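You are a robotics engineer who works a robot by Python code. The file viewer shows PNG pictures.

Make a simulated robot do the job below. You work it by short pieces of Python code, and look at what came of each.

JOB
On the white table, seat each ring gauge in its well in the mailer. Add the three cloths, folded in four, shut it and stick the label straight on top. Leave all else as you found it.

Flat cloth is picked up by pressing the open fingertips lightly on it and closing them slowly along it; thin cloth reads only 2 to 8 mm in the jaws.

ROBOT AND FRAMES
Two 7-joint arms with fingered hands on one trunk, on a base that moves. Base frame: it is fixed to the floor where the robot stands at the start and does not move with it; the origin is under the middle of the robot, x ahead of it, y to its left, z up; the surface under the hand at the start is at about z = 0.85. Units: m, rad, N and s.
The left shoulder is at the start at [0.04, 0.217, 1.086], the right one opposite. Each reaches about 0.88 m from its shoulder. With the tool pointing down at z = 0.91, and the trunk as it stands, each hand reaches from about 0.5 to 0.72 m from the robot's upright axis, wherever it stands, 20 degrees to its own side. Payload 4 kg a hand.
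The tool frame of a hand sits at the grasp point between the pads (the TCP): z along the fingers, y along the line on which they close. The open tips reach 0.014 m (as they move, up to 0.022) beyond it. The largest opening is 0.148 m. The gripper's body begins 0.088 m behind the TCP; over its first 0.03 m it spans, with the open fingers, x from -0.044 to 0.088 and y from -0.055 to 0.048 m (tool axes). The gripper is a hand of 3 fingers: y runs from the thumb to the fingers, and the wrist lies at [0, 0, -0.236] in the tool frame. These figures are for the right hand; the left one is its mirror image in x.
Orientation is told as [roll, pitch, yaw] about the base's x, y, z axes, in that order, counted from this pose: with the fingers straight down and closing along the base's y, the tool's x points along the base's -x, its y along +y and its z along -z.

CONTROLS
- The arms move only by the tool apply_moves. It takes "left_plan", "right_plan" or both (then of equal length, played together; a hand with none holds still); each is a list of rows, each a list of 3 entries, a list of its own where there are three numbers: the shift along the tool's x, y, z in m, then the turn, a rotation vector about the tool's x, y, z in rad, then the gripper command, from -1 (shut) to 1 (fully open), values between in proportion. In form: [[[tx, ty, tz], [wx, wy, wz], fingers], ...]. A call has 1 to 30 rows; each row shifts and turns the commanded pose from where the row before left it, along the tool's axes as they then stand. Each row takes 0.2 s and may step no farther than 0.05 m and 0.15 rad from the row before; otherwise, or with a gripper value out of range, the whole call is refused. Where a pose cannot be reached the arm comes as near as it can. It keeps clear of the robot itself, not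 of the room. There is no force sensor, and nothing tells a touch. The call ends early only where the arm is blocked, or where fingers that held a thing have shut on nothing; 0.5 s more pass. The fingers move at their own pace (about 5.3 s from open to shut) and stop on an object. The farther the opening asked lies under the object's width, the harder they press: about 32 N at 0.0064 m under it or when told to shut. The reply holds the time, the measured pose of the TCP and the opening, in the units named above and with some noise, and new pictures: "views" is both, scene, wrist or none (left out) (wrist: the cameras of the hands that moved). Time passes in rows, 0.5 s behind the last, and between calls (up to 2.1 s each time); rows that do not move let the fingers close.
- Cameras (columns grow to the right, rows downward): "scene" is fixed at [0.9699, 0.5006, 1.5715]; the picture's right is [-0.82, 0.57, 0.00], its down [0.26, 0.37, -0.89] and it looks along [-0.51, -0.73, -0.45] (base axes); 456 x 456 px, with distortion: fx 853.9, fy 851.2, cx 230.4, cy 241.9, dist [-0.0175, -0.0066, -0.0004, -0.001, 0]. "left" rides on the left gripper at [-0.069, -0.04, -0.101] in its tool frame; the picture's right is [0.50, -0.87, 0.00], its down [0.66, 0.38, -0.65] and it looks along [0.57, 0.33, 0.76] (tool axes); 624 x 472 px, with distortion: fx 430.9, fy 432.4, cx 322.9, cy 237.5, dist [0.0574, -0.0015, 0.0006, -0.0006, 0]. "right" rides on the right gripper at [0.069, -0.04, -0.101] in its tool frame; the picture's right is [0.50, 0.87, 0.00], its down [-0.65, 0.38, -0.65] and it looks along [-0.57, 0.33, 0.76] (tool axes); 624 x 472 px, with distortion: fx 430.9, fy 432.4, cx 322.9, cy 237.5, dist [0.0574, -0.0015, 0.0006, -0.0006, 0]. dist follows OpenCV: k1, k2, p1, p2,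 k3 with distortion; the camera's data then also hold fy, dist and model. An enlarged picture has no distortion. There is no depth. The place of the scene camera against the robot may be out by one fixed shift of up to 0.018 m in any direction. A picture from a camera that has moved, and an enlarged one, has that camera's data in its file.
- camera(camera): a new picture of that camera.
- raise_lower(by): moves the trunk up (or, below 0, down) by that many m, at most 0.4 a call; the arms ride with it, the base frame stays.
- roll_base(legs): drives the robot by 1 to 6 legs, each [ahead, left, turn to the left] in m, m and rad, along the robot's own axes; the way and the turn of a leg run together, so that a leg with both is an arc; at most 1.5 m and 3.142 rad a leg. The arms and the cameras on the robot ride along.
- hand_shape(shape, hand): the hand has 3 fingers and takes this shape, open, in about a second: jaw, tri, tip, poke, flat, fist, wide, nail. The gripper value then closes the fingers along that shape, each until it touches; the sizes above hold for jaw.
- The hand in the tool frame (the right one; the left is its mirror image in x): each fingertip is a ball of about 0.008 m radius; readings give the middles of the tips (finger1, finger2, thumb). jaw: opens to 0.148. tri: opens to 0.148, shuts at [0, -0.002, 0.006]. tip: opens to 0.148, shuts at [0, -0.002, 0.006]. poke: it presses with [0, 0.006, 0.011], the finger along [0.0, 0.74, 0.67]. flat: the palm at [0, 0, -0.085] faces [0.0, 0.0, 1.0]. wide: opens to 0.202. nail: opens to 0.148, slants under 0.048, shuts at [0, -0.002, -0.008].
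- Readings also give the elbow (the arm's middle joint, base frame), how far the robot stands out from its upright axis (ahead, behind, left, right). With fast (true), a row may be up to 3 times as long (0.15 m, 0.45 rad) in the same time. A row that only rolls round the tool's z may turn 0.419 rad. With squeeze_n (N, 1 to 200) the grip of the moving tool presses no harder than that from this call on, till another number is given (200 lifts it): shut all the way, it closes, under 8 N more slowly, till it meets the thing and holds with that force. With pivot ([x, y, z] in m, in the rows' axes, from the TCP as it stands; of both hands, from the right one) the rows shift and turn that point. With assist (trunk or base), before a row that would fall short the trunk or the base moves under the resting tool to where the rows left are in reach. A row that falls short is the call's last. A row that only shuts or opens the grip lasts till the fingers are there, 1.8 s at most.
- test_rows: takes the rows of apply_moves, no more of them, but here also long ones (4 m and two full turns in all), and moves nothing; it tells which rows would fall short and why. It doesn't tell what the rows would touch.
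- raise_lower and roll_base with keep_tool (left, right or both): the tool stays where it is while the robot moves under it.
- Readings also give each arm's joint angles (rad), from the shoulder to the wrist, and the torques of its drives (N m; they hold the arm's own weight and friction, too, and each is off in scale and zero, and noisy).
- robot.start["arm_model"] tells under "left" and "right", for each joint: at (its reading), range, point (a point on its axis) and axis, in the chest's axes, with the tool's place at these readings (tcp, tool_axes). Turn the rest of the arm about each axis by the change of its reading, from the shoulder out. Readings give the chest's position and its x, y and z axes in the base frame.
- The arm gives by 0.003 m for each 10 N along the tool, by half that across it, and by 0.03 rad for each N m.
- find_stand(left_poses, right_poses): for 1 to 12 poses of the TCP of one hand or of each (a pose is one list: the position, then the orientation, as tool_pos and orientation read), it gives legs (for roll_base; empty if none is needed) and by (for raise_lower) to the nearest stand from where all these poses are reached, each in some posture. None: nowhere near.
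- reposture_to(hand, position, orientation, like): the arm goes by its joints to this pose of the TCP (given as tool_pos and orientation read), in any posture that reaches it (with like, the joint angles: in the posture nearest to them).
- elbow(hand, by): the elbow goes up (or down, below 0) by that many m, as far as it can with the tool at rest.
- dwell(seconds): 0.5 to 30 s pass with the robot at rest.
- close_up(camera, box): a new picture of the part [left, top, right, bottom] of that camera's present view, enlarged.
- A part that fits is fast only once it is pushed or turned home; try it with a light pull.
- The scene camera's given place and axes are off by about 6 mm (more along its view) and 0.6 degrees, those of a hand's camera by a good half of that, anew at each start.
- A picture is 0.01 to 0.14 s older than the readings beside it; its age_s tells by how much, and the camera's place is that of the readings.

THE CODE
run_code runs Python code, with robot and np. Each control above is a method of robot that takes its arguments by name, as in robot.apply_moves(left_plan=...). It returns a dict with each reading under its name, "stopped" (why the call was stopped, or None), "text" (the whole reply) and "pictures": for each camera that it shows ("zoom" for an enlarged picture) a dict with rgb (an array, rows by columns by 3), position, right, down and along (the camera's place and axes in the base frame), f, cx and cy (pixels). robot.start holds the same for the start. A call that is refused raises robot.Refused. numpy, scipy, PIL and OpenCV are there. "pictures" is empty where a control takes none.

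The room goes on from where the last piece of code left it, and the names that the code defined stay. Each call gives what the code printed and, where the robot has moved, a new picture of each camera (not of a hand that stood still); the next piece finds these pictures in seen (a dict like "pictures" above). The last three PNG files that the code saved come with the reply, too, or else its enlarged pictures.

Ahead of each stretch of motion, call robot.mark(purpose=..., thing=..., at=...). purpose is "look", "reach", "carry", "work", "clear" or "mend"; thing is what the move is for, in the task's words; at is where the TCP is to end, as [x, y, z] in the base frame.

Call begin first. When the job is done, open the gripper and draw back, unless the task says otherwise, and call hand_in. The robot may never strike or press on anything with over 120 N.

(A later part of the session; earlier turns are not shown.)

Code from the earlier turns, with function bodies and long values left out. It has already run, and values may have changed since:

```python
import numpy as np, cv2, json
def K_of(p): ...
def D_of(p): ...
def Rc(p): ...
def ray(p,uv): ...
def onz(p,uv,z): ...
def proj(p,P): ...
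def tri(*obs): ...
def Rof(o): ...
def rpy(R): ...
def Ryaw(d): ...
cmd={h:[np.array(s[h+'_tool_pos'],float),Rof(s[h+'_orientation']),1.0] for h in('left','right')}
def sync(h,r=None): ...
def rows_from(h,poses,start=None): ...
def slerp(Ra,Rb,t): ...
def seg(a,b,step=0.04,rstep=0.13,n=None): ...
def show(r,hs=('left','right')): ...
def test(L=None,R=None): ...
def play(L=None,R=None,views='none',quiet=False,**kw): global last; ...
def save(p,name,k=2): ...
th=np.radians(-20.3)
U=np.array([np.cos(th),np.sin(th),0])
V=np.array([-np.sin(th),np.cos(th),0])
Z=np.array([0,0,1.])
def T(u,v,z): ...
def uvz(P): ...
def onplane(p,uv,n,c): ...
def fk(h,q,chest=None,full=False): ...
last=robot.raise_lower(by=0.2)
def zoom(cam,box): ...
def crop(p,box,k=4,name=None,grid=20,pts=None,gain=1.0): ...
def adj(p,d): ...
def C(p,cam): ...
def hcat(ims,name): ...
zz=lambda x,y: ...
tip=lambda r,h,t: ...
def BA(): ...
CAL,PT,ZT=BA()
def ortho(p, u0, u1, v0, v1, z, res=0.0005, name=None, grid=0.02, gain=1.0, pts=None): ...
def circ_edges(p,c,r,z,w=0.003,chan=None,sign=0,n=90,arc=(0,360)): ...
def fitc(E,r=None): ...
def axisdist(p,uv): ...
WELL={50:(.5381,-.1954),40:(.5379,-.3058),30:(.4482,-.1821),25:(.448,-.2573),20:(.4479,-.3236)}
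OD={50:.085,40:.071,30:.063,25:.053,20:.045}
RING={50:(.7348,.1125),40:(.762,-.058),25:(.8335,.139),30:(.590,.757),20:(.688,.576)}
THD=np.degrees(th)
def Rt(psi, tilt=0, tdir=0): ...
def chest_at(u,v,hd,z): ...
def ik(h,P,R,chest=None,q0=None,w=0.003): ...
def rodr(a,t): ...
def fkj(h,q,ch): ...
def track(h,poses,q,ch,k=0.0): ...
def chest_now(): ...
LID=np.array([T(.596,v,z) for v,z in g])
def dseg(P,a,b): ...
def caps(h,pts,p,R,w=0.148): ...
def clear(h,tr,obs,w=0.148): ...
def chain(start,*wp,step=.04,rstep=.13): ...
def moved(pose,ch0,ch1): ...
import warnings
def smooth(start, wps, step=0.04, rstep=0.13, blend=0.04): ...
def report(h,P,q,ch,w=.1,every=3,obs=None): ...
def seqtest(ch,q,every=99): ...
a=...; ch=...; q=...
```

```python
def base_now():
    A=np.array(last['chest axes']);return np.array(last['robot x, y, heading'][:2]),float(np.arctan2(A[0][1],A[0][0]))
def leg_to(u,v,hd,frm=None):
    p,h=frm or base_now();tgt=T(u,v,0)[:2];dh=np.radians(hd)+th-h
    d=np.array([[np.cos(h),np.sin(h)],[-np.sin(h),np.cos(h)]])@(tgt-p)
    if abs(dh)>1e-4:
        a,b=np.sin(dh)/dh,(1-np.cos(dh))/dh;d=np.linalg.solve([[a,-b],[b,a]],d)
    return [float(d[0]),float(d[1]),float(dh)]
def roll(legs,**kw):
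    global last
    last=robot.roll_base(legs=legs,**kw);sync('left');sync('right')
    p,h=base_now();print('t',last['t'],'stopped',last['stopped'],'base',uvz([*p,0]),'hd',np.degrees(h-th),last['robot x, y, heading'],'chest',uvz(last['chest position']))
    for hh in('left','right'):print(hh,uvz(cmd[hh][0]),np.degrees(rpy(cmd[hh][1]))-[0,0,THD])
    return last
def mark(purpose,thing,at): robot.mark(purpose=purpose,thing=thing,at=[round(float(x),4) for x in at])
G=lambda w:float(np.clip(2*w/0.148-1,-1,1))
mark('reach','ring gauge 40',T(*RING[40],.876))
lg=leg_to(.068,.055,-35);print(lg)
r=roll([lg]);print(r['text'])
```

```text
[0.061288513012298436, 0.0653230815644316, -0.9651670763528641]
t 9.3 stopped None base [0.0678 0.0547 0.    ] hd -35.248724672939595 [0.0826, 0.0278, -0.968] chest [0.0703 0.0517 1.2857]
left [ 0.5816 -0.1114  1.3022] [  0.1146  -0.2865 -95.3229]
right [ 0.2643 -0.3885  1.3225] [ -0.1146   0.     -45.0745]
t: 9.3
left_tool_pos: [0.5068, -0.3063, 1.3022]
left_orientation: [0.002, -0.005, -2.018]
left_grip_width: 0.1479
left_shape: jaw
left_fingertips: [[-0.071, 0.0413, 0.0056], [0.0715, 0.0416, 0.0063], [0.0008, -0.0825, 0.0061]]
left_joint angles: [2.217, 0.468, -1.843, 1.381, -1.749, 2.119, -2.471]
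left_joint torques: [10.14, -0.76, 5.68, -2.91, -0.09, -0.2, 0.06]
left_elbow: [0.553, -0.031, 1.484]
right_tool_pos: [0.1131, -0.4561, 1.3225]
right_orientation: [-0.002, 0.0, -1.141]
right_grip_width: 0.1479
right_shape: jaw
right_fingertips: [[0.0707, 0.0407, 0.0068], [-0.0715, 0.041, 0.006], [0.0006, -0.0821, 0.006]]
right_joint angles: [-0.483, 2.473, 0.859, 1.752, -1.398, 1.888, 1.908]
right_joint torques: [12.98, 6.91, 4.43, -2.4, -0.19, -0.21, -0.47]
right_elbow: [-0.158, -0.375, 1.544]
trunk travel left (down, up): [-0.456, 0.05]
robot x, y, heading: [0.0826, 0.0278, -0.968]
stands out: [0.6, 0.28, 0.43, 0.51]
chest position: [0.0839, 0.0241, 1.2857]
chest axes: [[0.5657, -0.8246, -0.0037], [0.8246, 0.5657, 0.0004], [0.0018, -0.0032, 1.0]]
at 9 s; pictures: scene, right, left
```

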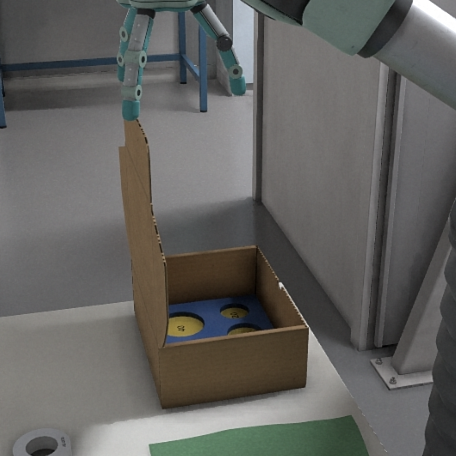

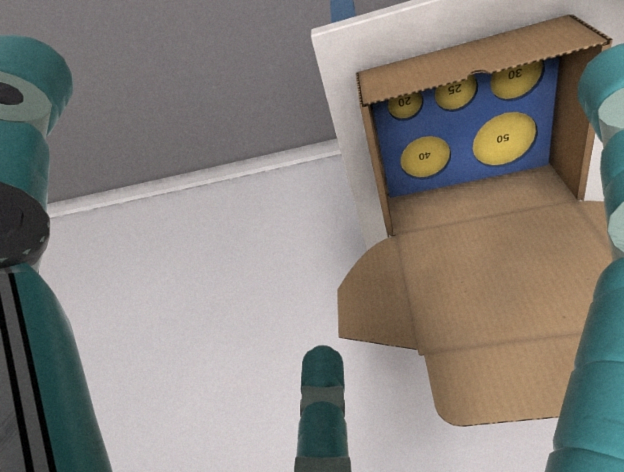

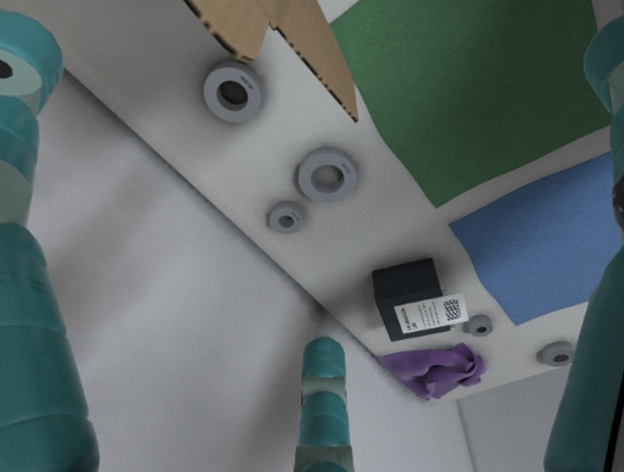

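```python
R3,L3=r['pictures']['right'],r['pictures']['left']
R3z=zoom('right',[340,0,624,215]);R3z2=zoom('right',[325,200,624,440]);L3z=zoom('left',[170,40,380,245]);L3z2=zoom('left',[360,250,580,415])
R3c,L3c=C(R3,'right'),C(L3,'left');R3zc=C(R3z,'right');L3zc=C(L3z,'left');L3z2c=C(L3z2,'left')
for k in(40,50):
    E=circ_edges(R3zc,WELL[k],OD[k]/2+.0008,.867,chan=[0,0,1],sign=1);print('well',k,*fitc(E),WELL[k])
for k in(40,50,25):
    E=circ_edges(L3zc,RING[k],k/2000,.870,sign=1,w=.005);print('ring',k,*fitc(E),RING[k])
crop(L3,(160,0,600,420),3,'a',pts=proj(L3c,list(PT.values())),gain=1.3)
crop(R3,(300,0,624,440),3,'b',pts=proj(R3c,list(PT.values())),gain=1.1)
ortho(L3z2c,.55,.95,.3,.85,.86,res=.0005,name='c',grid=.05,gain=1.4)
```

```text
Traceback (most recent call last):
  File "code22", line 2, in <module>
    R3,L3=r['pictures']['right'],r['pictures']['left']
          ~~~~~~~~~~~~~^^^^^^^^^
KeyError: 'right'
at 9 s; pictures: none, as the robot has not moved
```

```python
def cam(c): return robot.camera(camera=c)['pictures'][c]
R3,L3=cam('right'),cam('left')
R3z=zoom('right',[340,0,624,215]);R3z2=zoom('right',[325,200,624,440]);L3z=zoom('left',[170,40,380,245]);L3z2=zoom('left',[360,250,580,415])
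R3c,L3c=C(R3,'right'),C(L3,'left');R3zc=C(R3z,'right');L3zc=C(L3z,'left');L3z2c=C(L3z2,'left')
for k in(40,50):
    E=circ_edges(R3zc,WELL[k],OD[k]/2+.0008,.867,chan=[0,0,1],sign=1);print('well',k,*fitc(E),WELL[k])
for k in(40,50,25):
    E=circ_edges(L3zc,RING[k],k/2000,.870,sign=1,w=.005);print('ring',k,*fitc(E),RING[k])
crop(L3,(160,0,600,420),3,'a',pts=proj(L3c,list(PT.values())),gain=1.3)
crop(R3,(300,0,624,440),3,'b',pts=proj(R3c,list(PT.values())),gain=1.1)
ortho(L3z2c,.55,.95,.3,.85,.86,res=.0005,name='c',grid=.05,gain=1.4)
```

```text
well 40 [ 0.5398 -0.3058  0.0366] 0.0001793879915500604 (0.5379, -0.3058)
well 50 [ 0.5402 -0.1958  0.0435] 0.00024843410100707647 (0.5381, -0.1954)
ring 40 [ 0.7649 -0.0596  0.0198] 5.1987689393510894e-05 (0.762, -0.058)
ring 50 [0.7367 0.1114 0.0248] 6.797645951375428e-05 (0.7348, 0.1125)
ring 25 [0.8354 0.1388 0.0123] 5.384758792956017e-05 (0.8335, 0.139)
at 9 s; pictures: a.png, b.png, c.png
```

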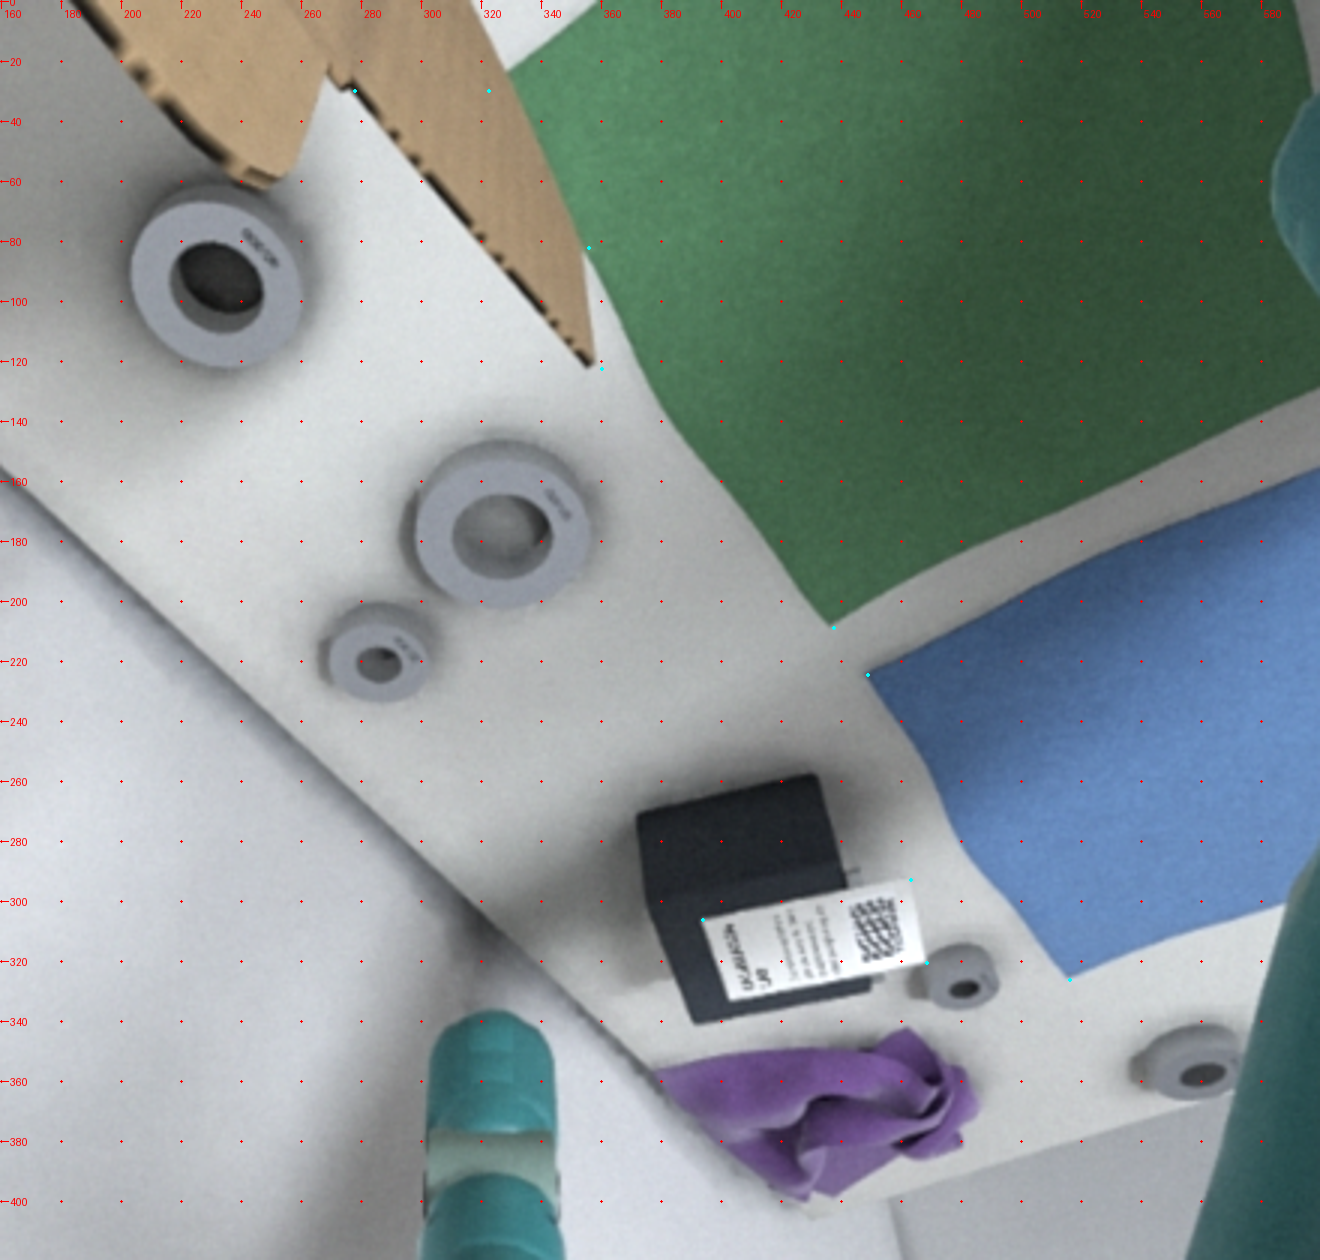

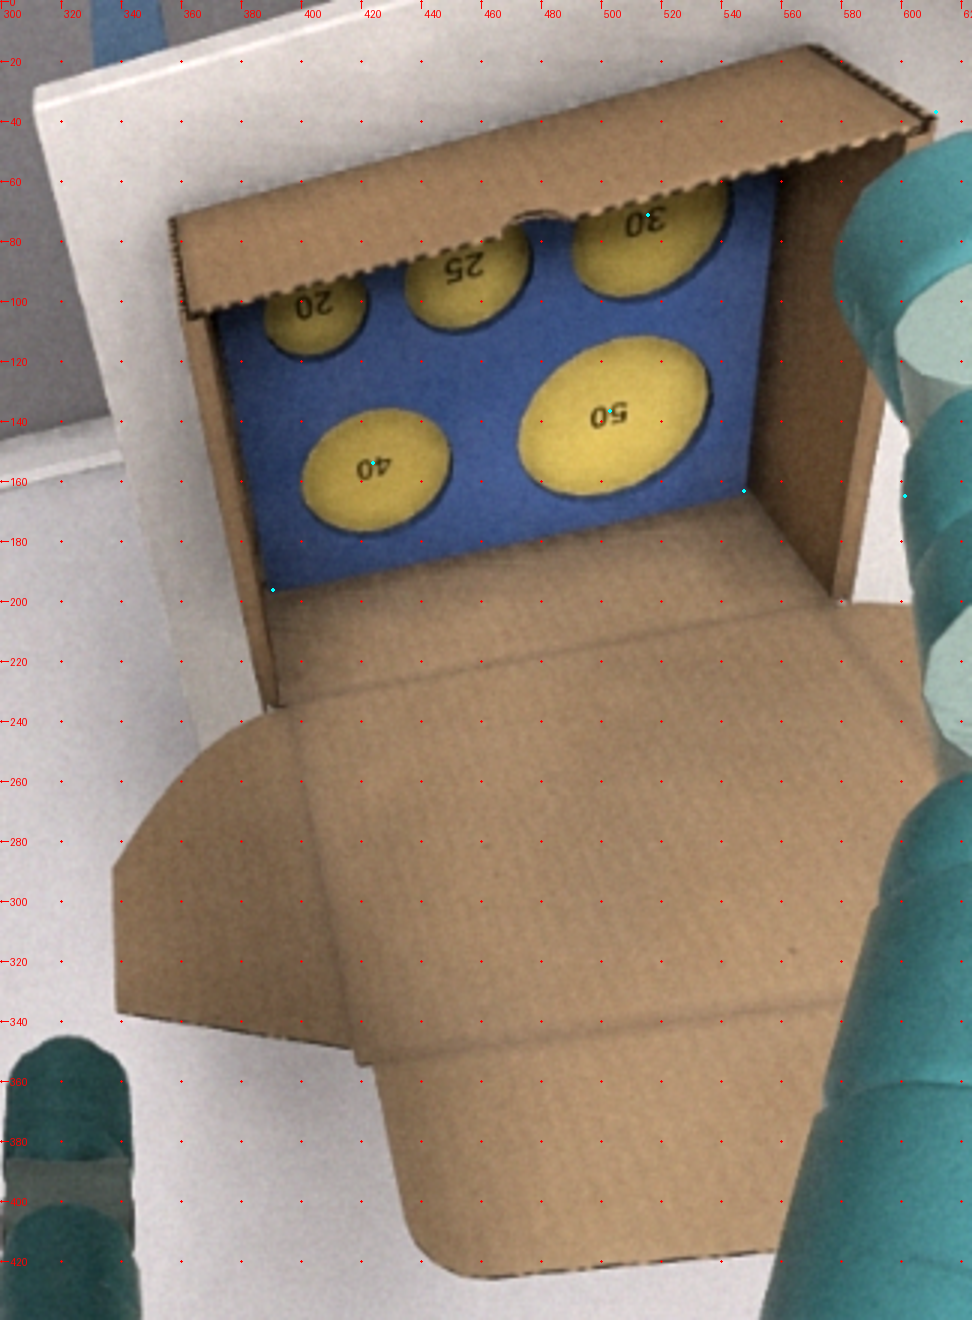

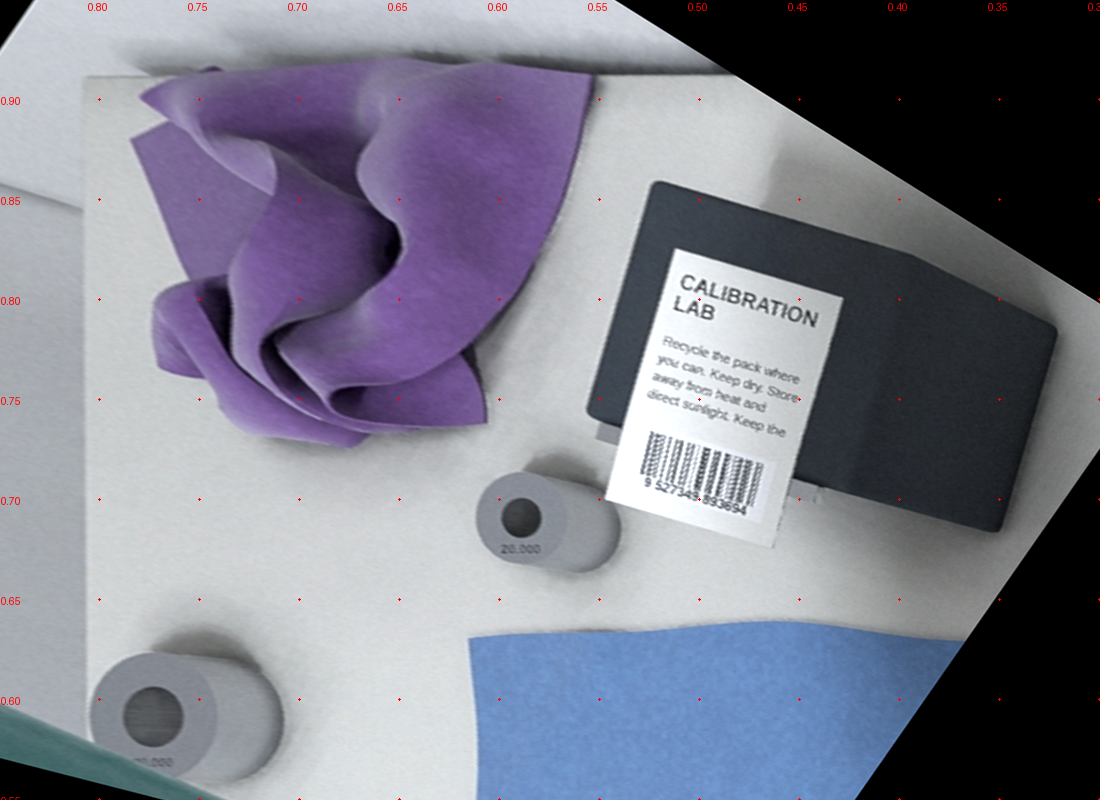

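```python
RING.update({40:(.7649,-.0596),50:(.7367,.1114),25:(.8354,.1388)})
def chk(h,P,w=.148,obs=None):
    tr=track(h,P,last[h+'_joint angles'],chest_now())
    print(h,'rows',len(P),'maxerr',round(max(x[1] for x in tr),4),'clear',clear(h,tr,LID if obs is None else obs,w),'qend',tr[-1][0].round(2),'elbow',uvz(tr[-1][2][3]).round(2))
    return tr
def reachable(L=None,R=None):
    kw={}
    for h,P in(('left',L),('right',R)):
        if P:
            n=max(len(L or []),len(R or []));P=list(P)+[P[-1]]*(n-len(P));k=int(np.ceil(n/30));P=P[k-1::k]+([P[-1]] if n%k else []);kw[h+'_plan']=rows_from(h,P[:30])
    t=robot.test_rows(**kw)['text'];ok='every row is in reach' in t
    if not ok:print(t)
    return ok
g=G(.097)
P=smooth(cmd['left'],[(T(.69,.05,1.2),Rt(-10),g),(T(.765,0.0,1.04),Rt(65),g),(T(*RING[40],.93),Rt(100),g)],step=.035,rstep=.125)
tr=chk('left',P,.12)
if reachable(P) and clear('left',tr,LID,.12)[0]>.015:
    r=play(P,views='both');print(r['left_fingertips'])
```

```text
left rows 31 maxerr 0.0002 clear (0.058, 'fing', 1) qend [ 1.38  0.5  -1.59  0.82 -2.11  1.64  0.62] elbow [0.58 0.14 1.22]
t 17.8 stopped None
left [0.6974, -0.3223, 0.9302] [ 0.  -0.2 79.6] w 0.0969 err [ 0.0007 -0.001   0.0002] q [1.391, 0.52, -1.613, 0.855, -2.096, 1.635, 0.639]
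[[-0.0481, 0.028, 0.0058], [0.0478, 0.0281, 0.0064], [0.0002, -0.0569, 0.0059]]
at 18 s; pictures: scene, left
```

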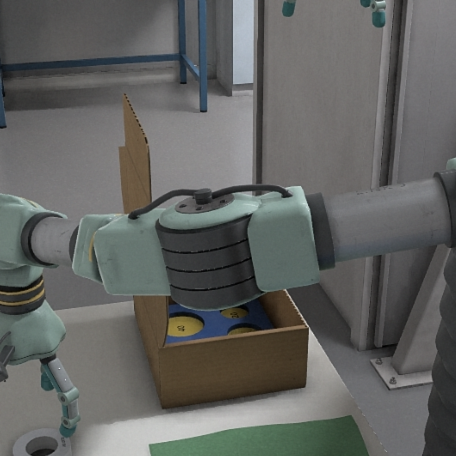

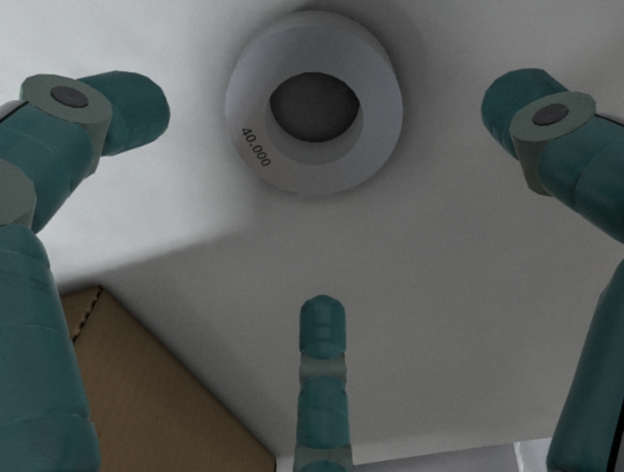

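```python
def ringfit(p,k,c,z,w=.004,verbose=True):
    # fit centre and height of the top face from the bore (known diameter)
    for it in range(3):
        E=circ_edges(p,c,k/2000,z,sign=1,w=w if it==0 else .0015);x,e=fitc(E)
        o=uvz(p['position']);sc=(k/2000)/x[2];z2=o[2]-(o[2]-z)*sc;c2=o[:2]+(x[:2]-o[:2])*sc
        c=x[:2]
    if verbose:print('ring',k,'at z',z,x,'res',round(e,5),len(E),'| by scale',c2,round(z2,4))
    return x
pz=C(zoom('left',[210,0,420,205]),'left')
x=ringfit(pz,40,RING[40],.870)
E=circ_edges(pz,x[:2],.0355,.870,w=.002,arc=(160,340));print(fitc(E))
print('tcp',uvz(r['left_tool_pos']))
ortho(pz,.71,.82,-.11,0,.870,res=.0002,grid=.01,name='a',gain=1.6)
```

```text
ring 40 at z 0.87 [ 0.7612 -0.0614  0.0198] res 6e-05 88 | by scale [ 0.7609 -0.0621] 0.8685
(array([ 0.7611, -0.0615,  0.0354]), np.float64(6.682849006567695e-05))
tcp [ 0.7659 -0.0603  0.9302]
at 18 s; pictures: a.png
```

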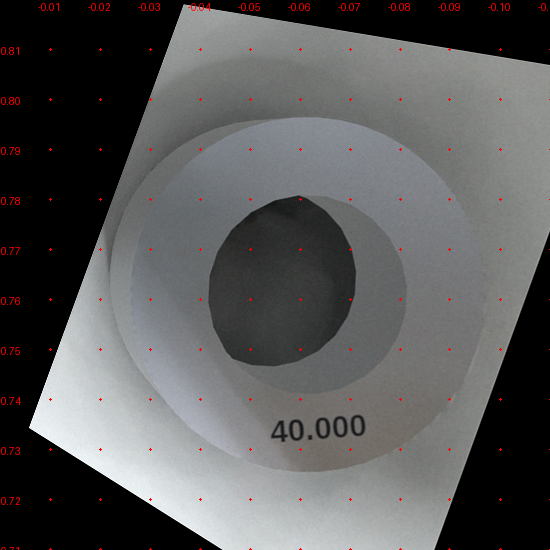

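```python
def hold(p,g,n=1): return [(p[0],p[1],g)]*n
P=smooth(cmd['left'],[(T(.7615,-.0608,.871),Rt(100),G(.085))],step=.02)
P+=hold(P[-1],G(.062),1)
r=play(P,views='wrist');print(r['left_fingertips'])
pz=C(zoom('left',[160,70,480,400]),'left')
x=ringfit(pz,40,(.7615,-.061),.870);print('tcp',uvz(r['left_tool_pos']))
```

```text
t 20.5 stopped None
left [0.6932, -0.321, 0.8704] [ 0.  -0.2 79.6] w 0.065 err [ 0.0001  0.0002 -0.0006] q [1.286, 0.464, -1.592, 0.74, -2.084, 1.525, 0.63]
[[-0.0338, 0.0204, 0.0063], [0.034, 0.0194, 0.0048], [-0.0005, -0.0391, 0.0055]]
ring 40 at z 0.87 [ 0.7613 -0.0613  0.0198] res 5e-05 83 | by scale [ 0.761 -0.062] 0.869
tcp [ 0.7615 -0.0606  0.8704]
at 20 s; pictures: scene, left, 036_zoom.png
```

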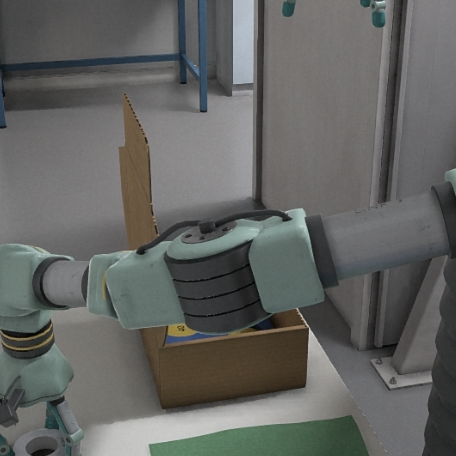

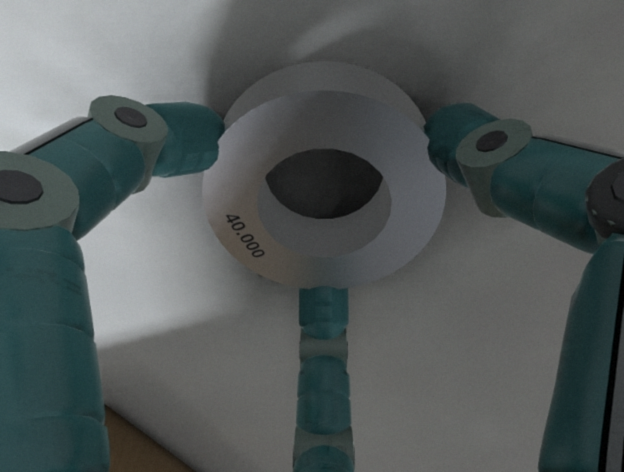

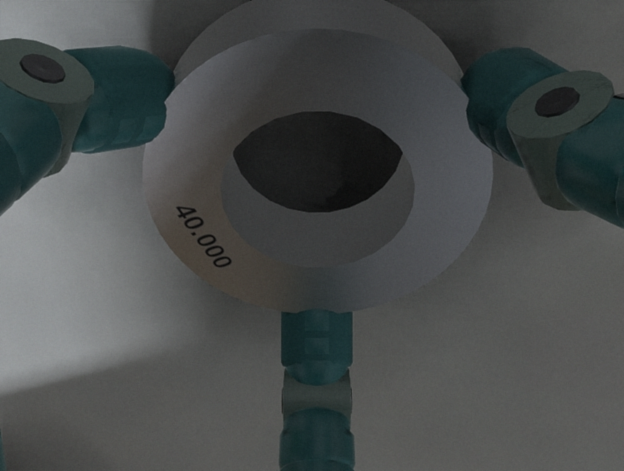

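```python
mark('carry','ring gauge 40',T(*WELL[40],.878))
g=cmd['left'][2]
P=smooth(cmd['left'],[(T(.7615,-.0608,.91),Rt(100),g),(T(.68,.07,.99),Rt(120),g),(T(.53,.07,1.01),Rt(140),g),(T(.485,-.1,1.01),Rt(160),g),(T(.515,-.295,1.0),Rt(165),g),(T(.532,-.3058,.92),Rt(165),g)],step=.035)
tr=chk('left',P,.07)
if reachable(P) and clear('left',tr,LID,.07)[0]>.005:
    r=play(P,views='both');print(r['left_fingertips'])
    zoom('scene',[100,80,330,420])
```

```text
left rows 27 maxerr 0.0001 clear (0.011, 'wrist', 26) qend [ 1.3  -0.05 -1.47  0.84 -2.4   1.78  2.26] elbow [ 0.49 -0.03  1.19]
t 26.5 stopped None
left [0.3918, -0.4723, 0.9203] [ -0.1  -0.4 144.8] w 0.065 err [-0.0011 -0.0009  0.0003] q [1.288, -0.037, -1.435, 0.876, -2.445, 1.812, 2.262]
[[-0.0351, 0.0194, 0.0057], [0.034, 0.0194, 0.0048], [-0.0005, -0.0391, 0.0055]]
at 27 s; pictures: scene, left, 040_zoom.png
```

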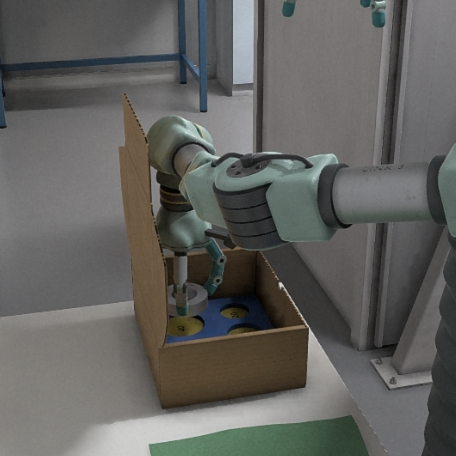

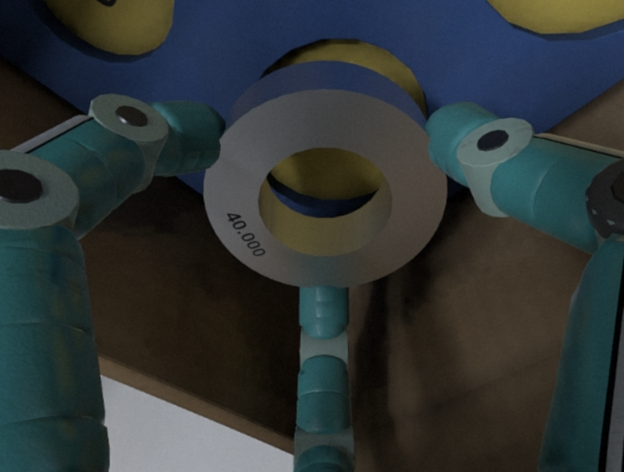

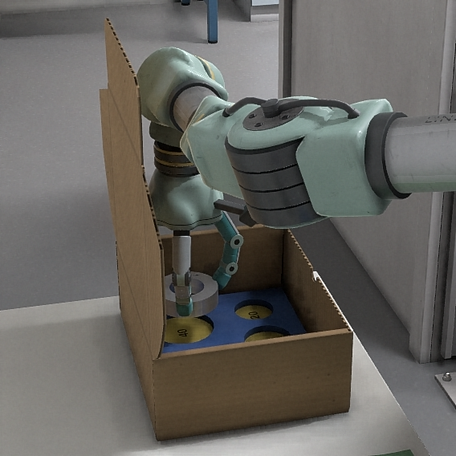

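```python
pl=C(cam('left'),'left');pz=C(zoom('left',[190,20,460,300]),'left');tcp=uvz(pl['position']-cmd['left'][1]@np.array([-0.069,-0.04,-0.101]))
tc=uvz(last['left_tool_pos']);print('tcp',tc,tcp)
x=ringfit(pz,40,tc[:2],tc[2]-.001)
hcat([ortho(pl,.40,.61,-.38,-.17,.867,res=.0003,grid=.01,gain=2),ortho(pz,.48,.6,-.365,-.245,.867,res=.0002,grid=.01,gain=2)],'a')
sz=C(zoom('scene',[150,215,250,345]),'scene');crop(sz,(0,0,456,456),2,'b',gain=1.5)
```

```text
tcp [ 0.5313 -0.307   0.9203] [ 0.5335 -0.3109  0.9218]
ring 40 at z 0.9193 [ 0.5318 -0.3084  0.0199] res 8e-05 89 | by scale [ 0.5321 -0.3087] 0.9186
at 27 s; pictures: a.png, b.png
```

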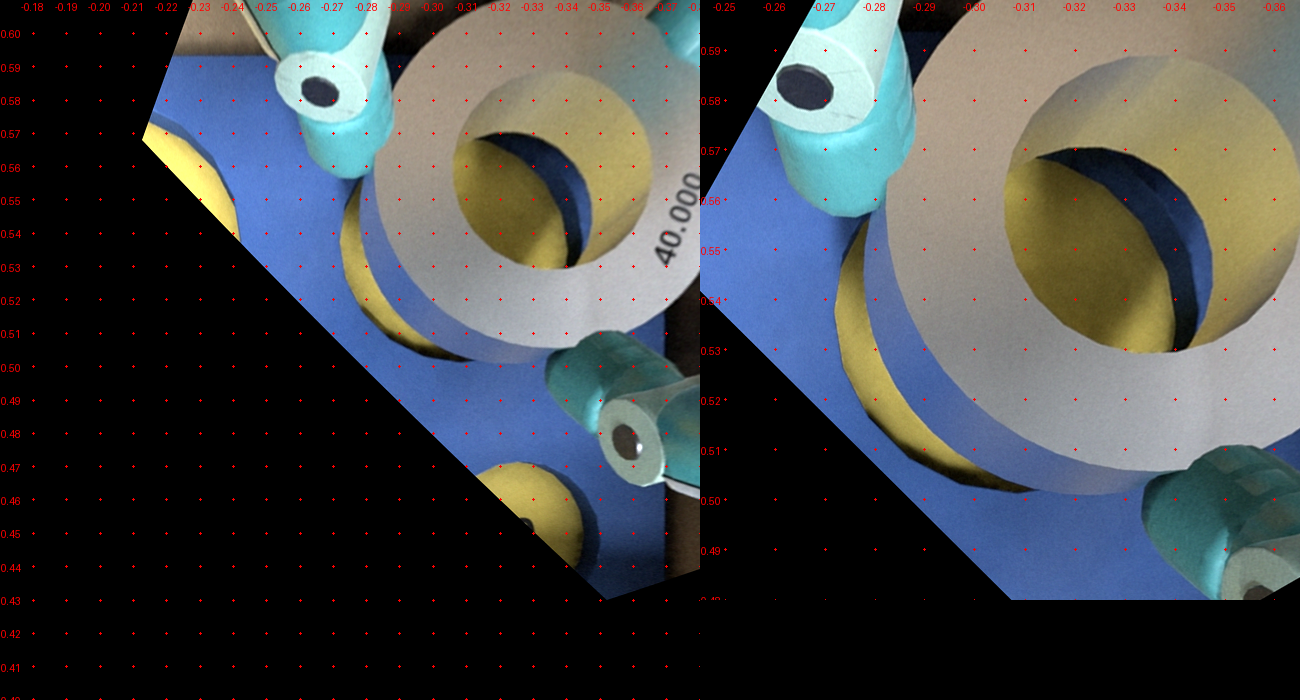

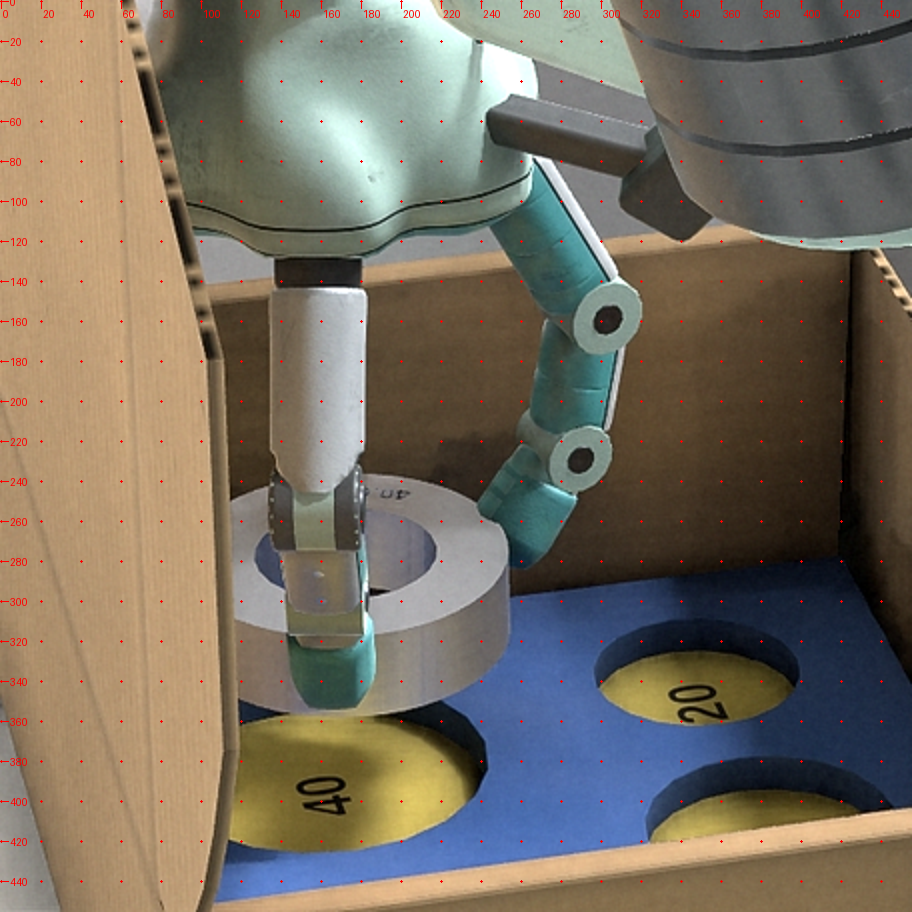

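```python
print(last['t'])
cc=(.538,-.309)
E1=circ_edges(pz,cc,.0363,.867,chan=[-1,0,1],sign=1,arc=(70,170),n=50,w=.003)
E2=circ_edges(pz,cc,.0363,.867,chan=[0,0,1],sign=1,arc=(275,340),n=30,w=.0025)
print(len(E1),len(E2));print('near arc',fitc(E1,.0363));print('both',fitc(np.r_[E1,E2]))
E3=circ_edges(pl,(.448,-.3265),.0235,.867,chan=[0,0,1],sign=1,arc=(250,390),n=40,w=.002);print('w20',fitc(E3,.0235))
ortho(pz,.48,.6,-.365,-.245,.867,res=.0002,grid=.01,gain=2,pts=np.r_[E1,E2],name='a')
# finger joints, in the finger's plane (azimuth 195 deg)
d=np.cos(np.radians(195))*U+np.sin(np.radians(195))*V;n=np.cross(Z,d);tp=np.array(last['left_tool_pos'])
for nm,uv,off in[('pip',(303,158),-.01),('dip',(290,229),-.009),('tip',(258,266),0),('base',(255,92),0),('pipout',(320,157),-.01)]:
    X=onplane(sz,uv,n,tp@n+off)-tp;print(nm,round(X@d,4),round(X[2],4))
print('tip proj',proj(sz,tp+cmd['left'][1]@np.array(last['left_fingertips'][0])),proj(sz,T(*WELL[40],.867)),proj(sz,tp-.001*Z))
```

```text
26.5
50 28
near arc (array([ 0.538 , -0.3084,  0.0363]), np.float64(0.00010975277448199705))
both (array([ 0.5379, -0.3082,  0.0361]), np.float64(0.0001227105903031378))
w20 (array([ 0.4619, -0.3387,  0.0235]), np.float64(0.009547373323132257))
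pip 0.0597 0.0448
dip 0.0535 0.0105
tip 0.042 -0.0095
base 0.0418 0.077
pipout 0.0681 0.0431
tip proj [254.9027 260.2423] [161.6815 377.7217] [172.6294 272.4119]
at 27 s; pictures: a.png
```

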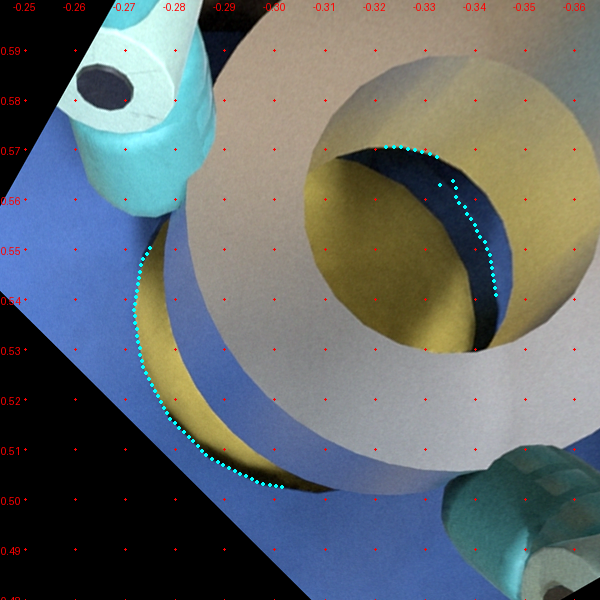

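```python
g=cmd['left'][2];c=uvz(cmd['left'][0])
P=smooth(cmd['left'],[(T(c[0]+.0061,c[1],.8915),Rt(161),g)],step=.012)
r=play(P);tc=uvz(r['left_tool_pos']);print(tc)
pl=C(cam('left'),'left');pz=C(zoom('left',[170,20,480,310]),'left')
x=ringfit(pz,40,tc[:2],tc[2]-.0015)
ortho(pz,.48,.6,-.365,-.245,.867,res=.00015,grid=.01,gain=2,name='a')
sz=C(zoom('scene',[150,270,230,350]),'scene');crop(sz,(0,0,456,456),2,'b',gain=1.5,grid=0)
```

```text
t 28.1 stopped None
left [0.3985, -0.4745, 0.8916] [  0.2  -0.1 140.8] w 0.065 err [-0.0001 -0.001   0.0001] q [1.248, -0.058, -1.44, 0.791, -2.436, 1.733, 2.171]
[ 0.5384 -0.3068  0.8916]
ring 40 at z 0.8901 [ 0.5391 -0.3083  0.0199] res 7e-05 88 | by scale [ 0.5393 -0.3085] 0.8897
at 28 s; pictures: scene, left, a.png, b.png
```

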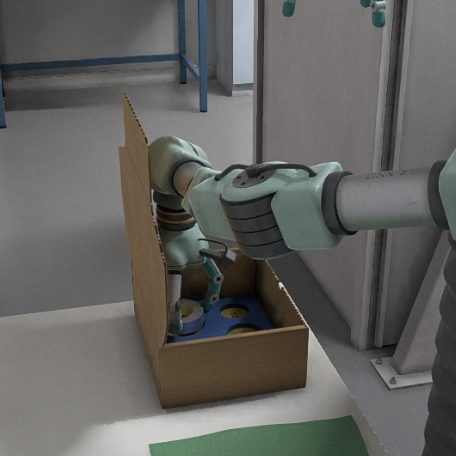

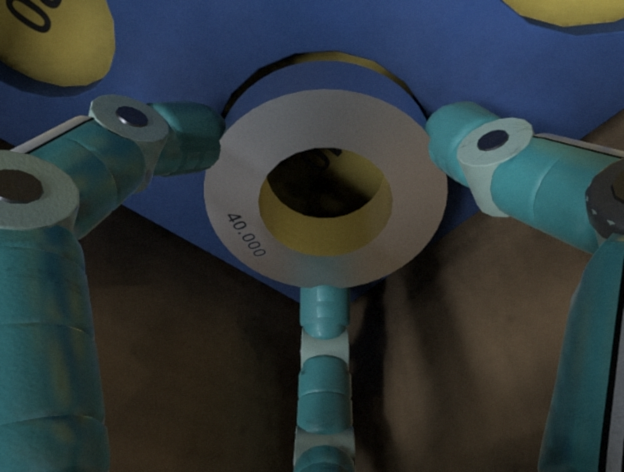

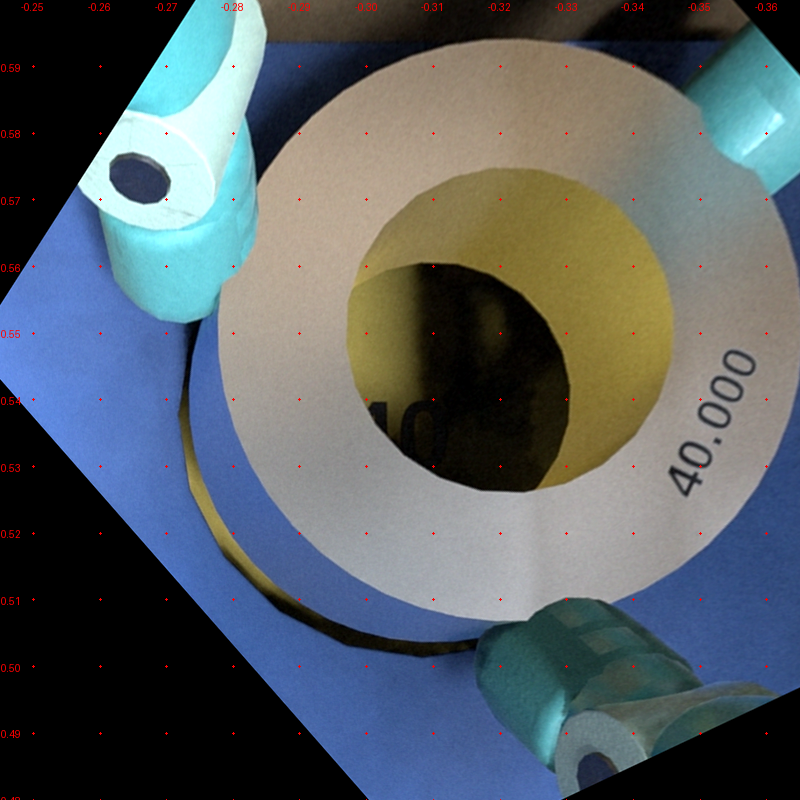

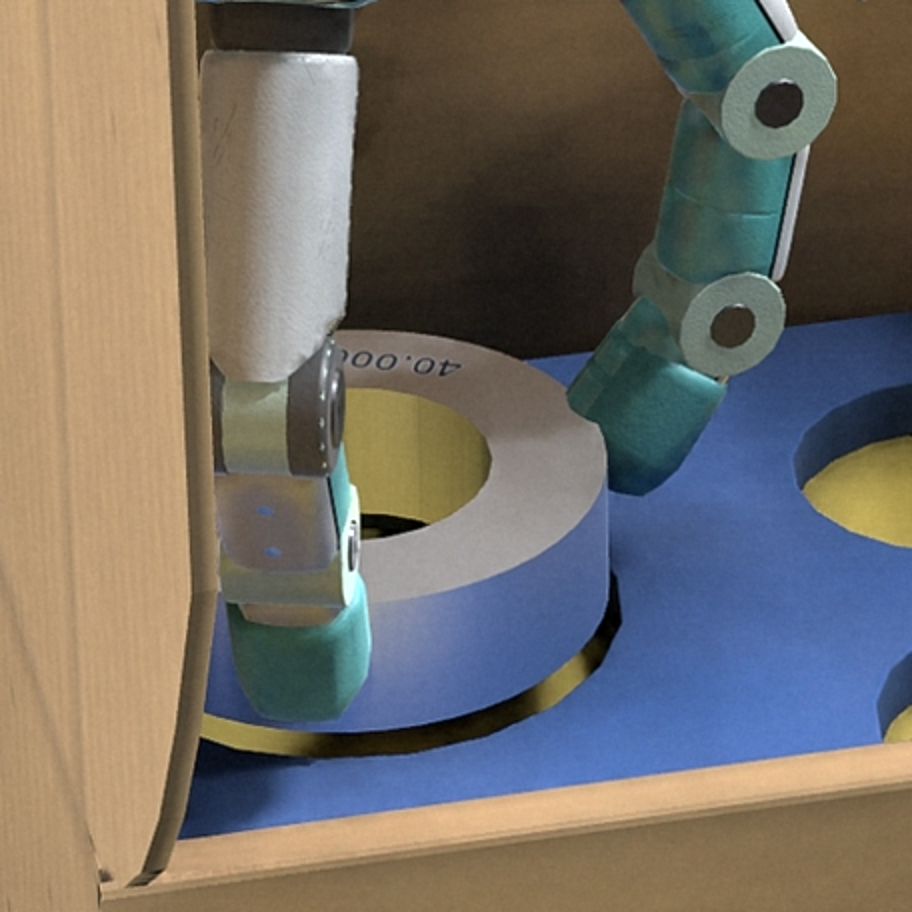

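```python
c=uvz(cmd['left'][0]);R_=cmd['left'][1]
P=chain(cmd['left'],(T(c[0]-.0009,c[1],.889),R_,g),(T(c[0]-.0009,c[1],.8795),R_,g),step=.004)
r=play(P);tc=uvz(r['left_tool_pos']);print(tc,r['left_joint torques'])
pz=C(zoom('left',[170,20,480,310]),'left');x=ringfit(pz,40,tc[:2],tc[2]-.0015)
sz=C(zoom('scene',[150,270,230,350]),'scene')
```

```text
t 29.3 stopped None
left [0.3984, -0.4742, 0.8809] [  0.2  -0.1 140.8] w 0.065 err [ 0.0007 -0.001   0.0014] q [1.23, -0.068, -1.438, 0.761, -2.436, 1.71, 2.164]
[ 0.5382 -0.3065  0.8809] [13.11, -1.92, 4.87, 1.15, -0.06, -0.28, -0.03]
ring 40 at z 0.8794000000000001 [ 0.5389 -0.308   0.0199] res 7e-05 89 | by scale [ 0.5391 -0.3082] 0.879
at 29 s; pictures: scene, left, 051_zoom.png, 052_zoom.png
```

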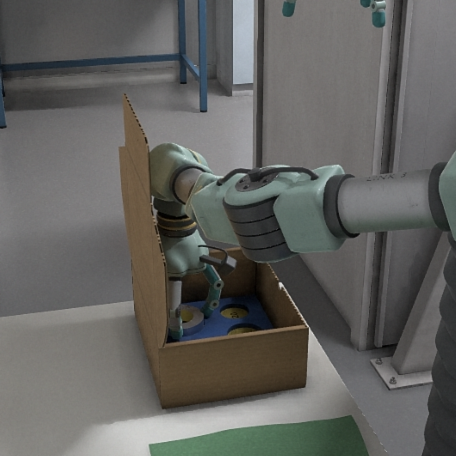

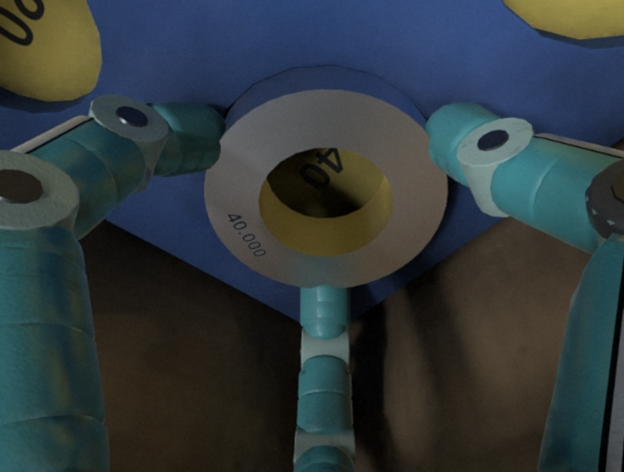

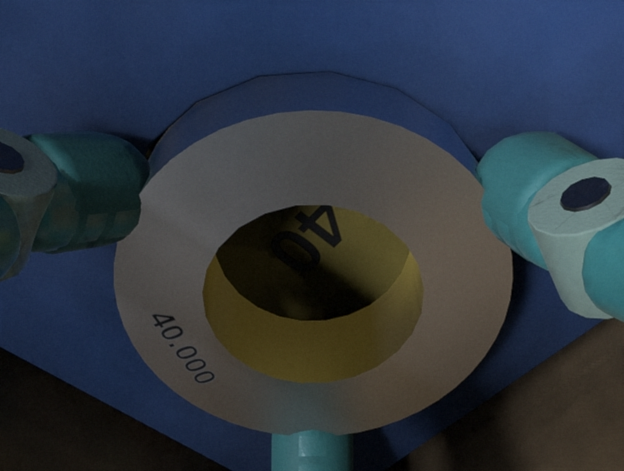

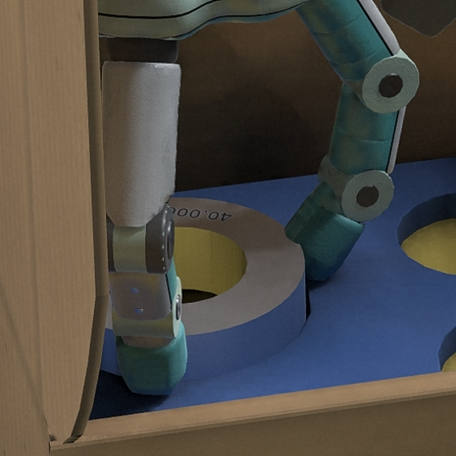

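```python
c=uvz(cmd['left'][0]);R_=cmd['left'][1]
mark('clear','ring gauge 40',T(.52,-.29,1.0))
g=G(.079)
P=hold(cmd['left'],g,1)+smooth(cmd['left'],[(T(c[0]-.001,c[1],.905),R_,g),(T(.52,-.295,.985),R_,g)],step=.03,blend=.02)
r=play(P,views='wrist');A1=C(r['pictures']['left'],'left');A1z=C(zoom('left',[200,0,440,180]),'left');ringfit(A1z,40,(.538,-.308),.878)
mark('reach','ring gauge 50',T(.7335,.11,.871))
g=G(.108)
P=smooth(cmd['left'],[(T(.485,-.1,1.01),Rt(155),g),(T(.54,.08,1.0),Rt(145),g),(T(.72,.11,.97),Rt(138),g),(T(.7335,.11,.92),Rt(138),g)],step=.04)
tr=chk('left',P,.11)
if reachable(P) and clear('left',tr,LID,.11)[0]>.005:
    r=play(P,views='wrist')
    pz=C(zoom('left',[190,0,450,240]),'left');x=ringfit(pz,50,(.7335,.11),.870);print(uvz(r['left_tool_pos']))
```

```text
t 31.9 stopped None
left [0.3855, -0.4571, 0.9858] [  0.2   0.  140.9] w 0.0792 err [ 0.0001 -0.      0.0008] q [1.396, 0.045, -1.452, 1.1, -2.403, 1.929, 2.274]
ring 40 at z 0.878 [ 0.5387 -0.3076  0.0198] res 7e-05 89 | by scale [ 0.5395 -0.3084] 0.8756
left rows 18 maxerr 0.0 clear (0.021, 'fore', 0) qend [ 1.26  1.   -1.5   1.4  -2.19  1.61  1.38] elbow [0.57 0.32 1.22]
t 36.9 stopped None
left [0.7262, -0.1511, 0.9203] [  0.2   0.  117.9] w 0.1064 err [0.0001 0.0002 0.0003] q [1.243, 1.014, -1.468, 1.419, -2.204, 1.632, 1.377]
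ring 50 at z 0.87 [0.7338 0.1088 0.0248] res 6e-05 90 | by scale [0.734  0.1081] 0.8685
[0.7335 0.1102 0.9203]
at 37 s; pictures: scene, left, 055_zoom.png, 058_zoom.png
```

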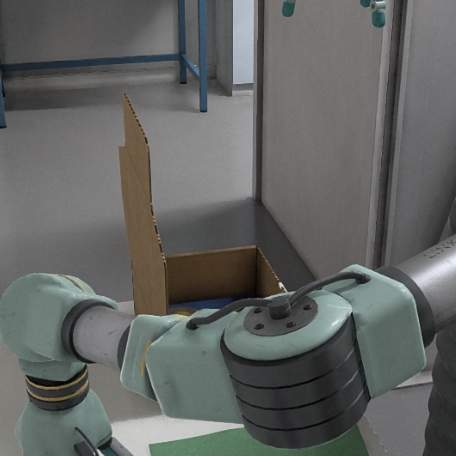

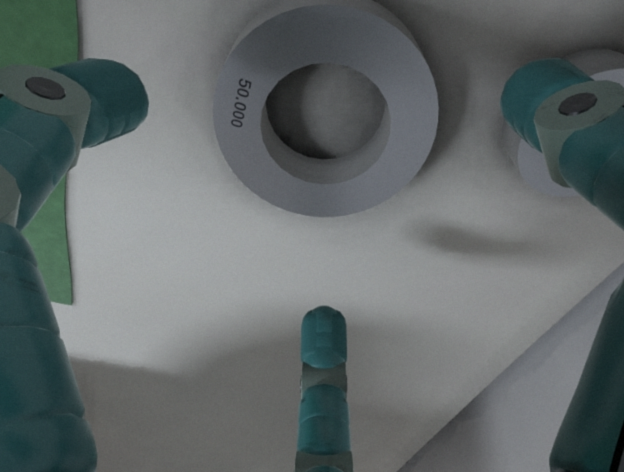

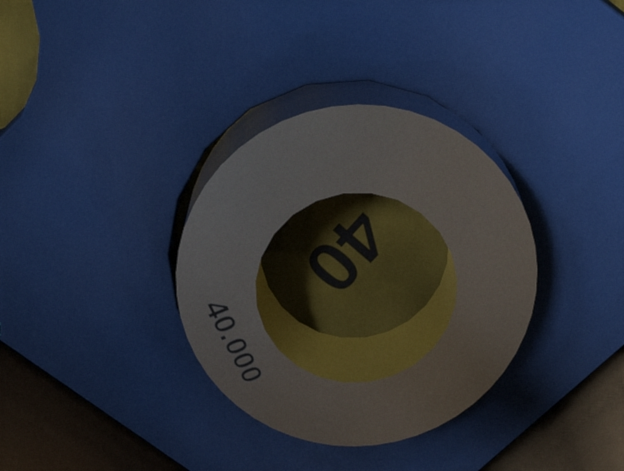

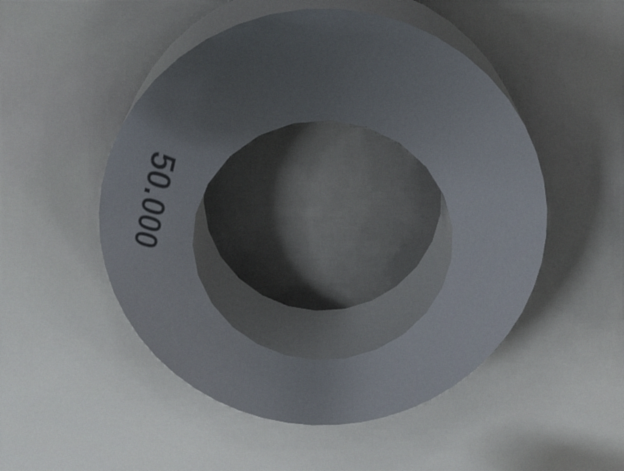

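```python
R50=Rt(139,2.5,0)
P=smooth(cmd['left'],[(T(.7335,.1095,.8705),R50,G(.098))],step=.02)
P+=hold(P[-1],G(.075),1)
r=play(P);print(r['left_fingertips'])
g=cmd['left'][2]
mark('carry','ring gauge 50',T(*WELL[50],.88))
P=smooth(cmd['left'],[(T(.7335,.1095,.91),R50,g),(T(.55,.08,1.0),R50,g),(T(.49,-.08,1.01),R50,g),(T(.52,-.195,1.0),R50,g),(T(.535,-.197,.915),R50,g)],step=.035)
tr=chk('left',P,.085);chk('left',P+seg(P[-1],(T(.538,-.197,.88),R50,g)),.06)
if r['left_grip_width']>.076 and reachable(P) and clear('left',tr,LID,.085)[0]>.003:
    r=play(P,views='both');tc=uvz(r['left_tool_pos']);print(tc)
    pl=C(r['pictures']['left'],'left');pz=C(zoom('left',[170,0,480,310]),'left');x=ringfit(pz,50,tc[:2],tc[2]-.001)
    ortho(pz,.48,.6,-.26,-.14,.867,res=.0002,grid=.01,gain=2,name='a')
```

```text
t 39.3 stopped None
left [0.7264, -0.1515, 0.8708] [ -1.7   1.7 118.7] w 0.0771 err [0.0005 0.0003 0.0003] q [1.134, 0.983, -1.454, 1.391, -2.246, 1.501, 1.468]
[[-0.0408, 0.0231, 0.0052], [0.0403, 0.0228, 0.005], [0.0001, -0.0458, 0.0057]]
left rows 21 maxerr 0.0 clear (0.011, 'fore1', 20) qend [ 1.25  0.3  -1.5   1.46 -2.49  1.84  2.05] elbow [0.55 0.08 1.18]
left rows 22 maxerr 0.0 clear (-0.001, 'fore1', 21) qend [ 1.19  0.29 -1.51  1.4  -2.51  1.77  2.04] elbow [0.54 0.08 1.15]
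t 45.0 stopped None
left [0.4336, -0.3707, 0.9154] [ -1.5   1.9 118.8] w 0.0771 err [ 0.0002 -0.0003  0.0004] q [1.269, 0.321, -1.52, 1.492, -2.471, 1.824, 2.075]
[ 0.5353 -0.1972  0.9154]
ring 50 at z 0.9144 [ 0.5353 -0.1981  0.0247] res 0.00012 88 | by scale [ 0.5357 -0.1991] 0.9131
at 45 s; pictures: scene, left, a.png
```

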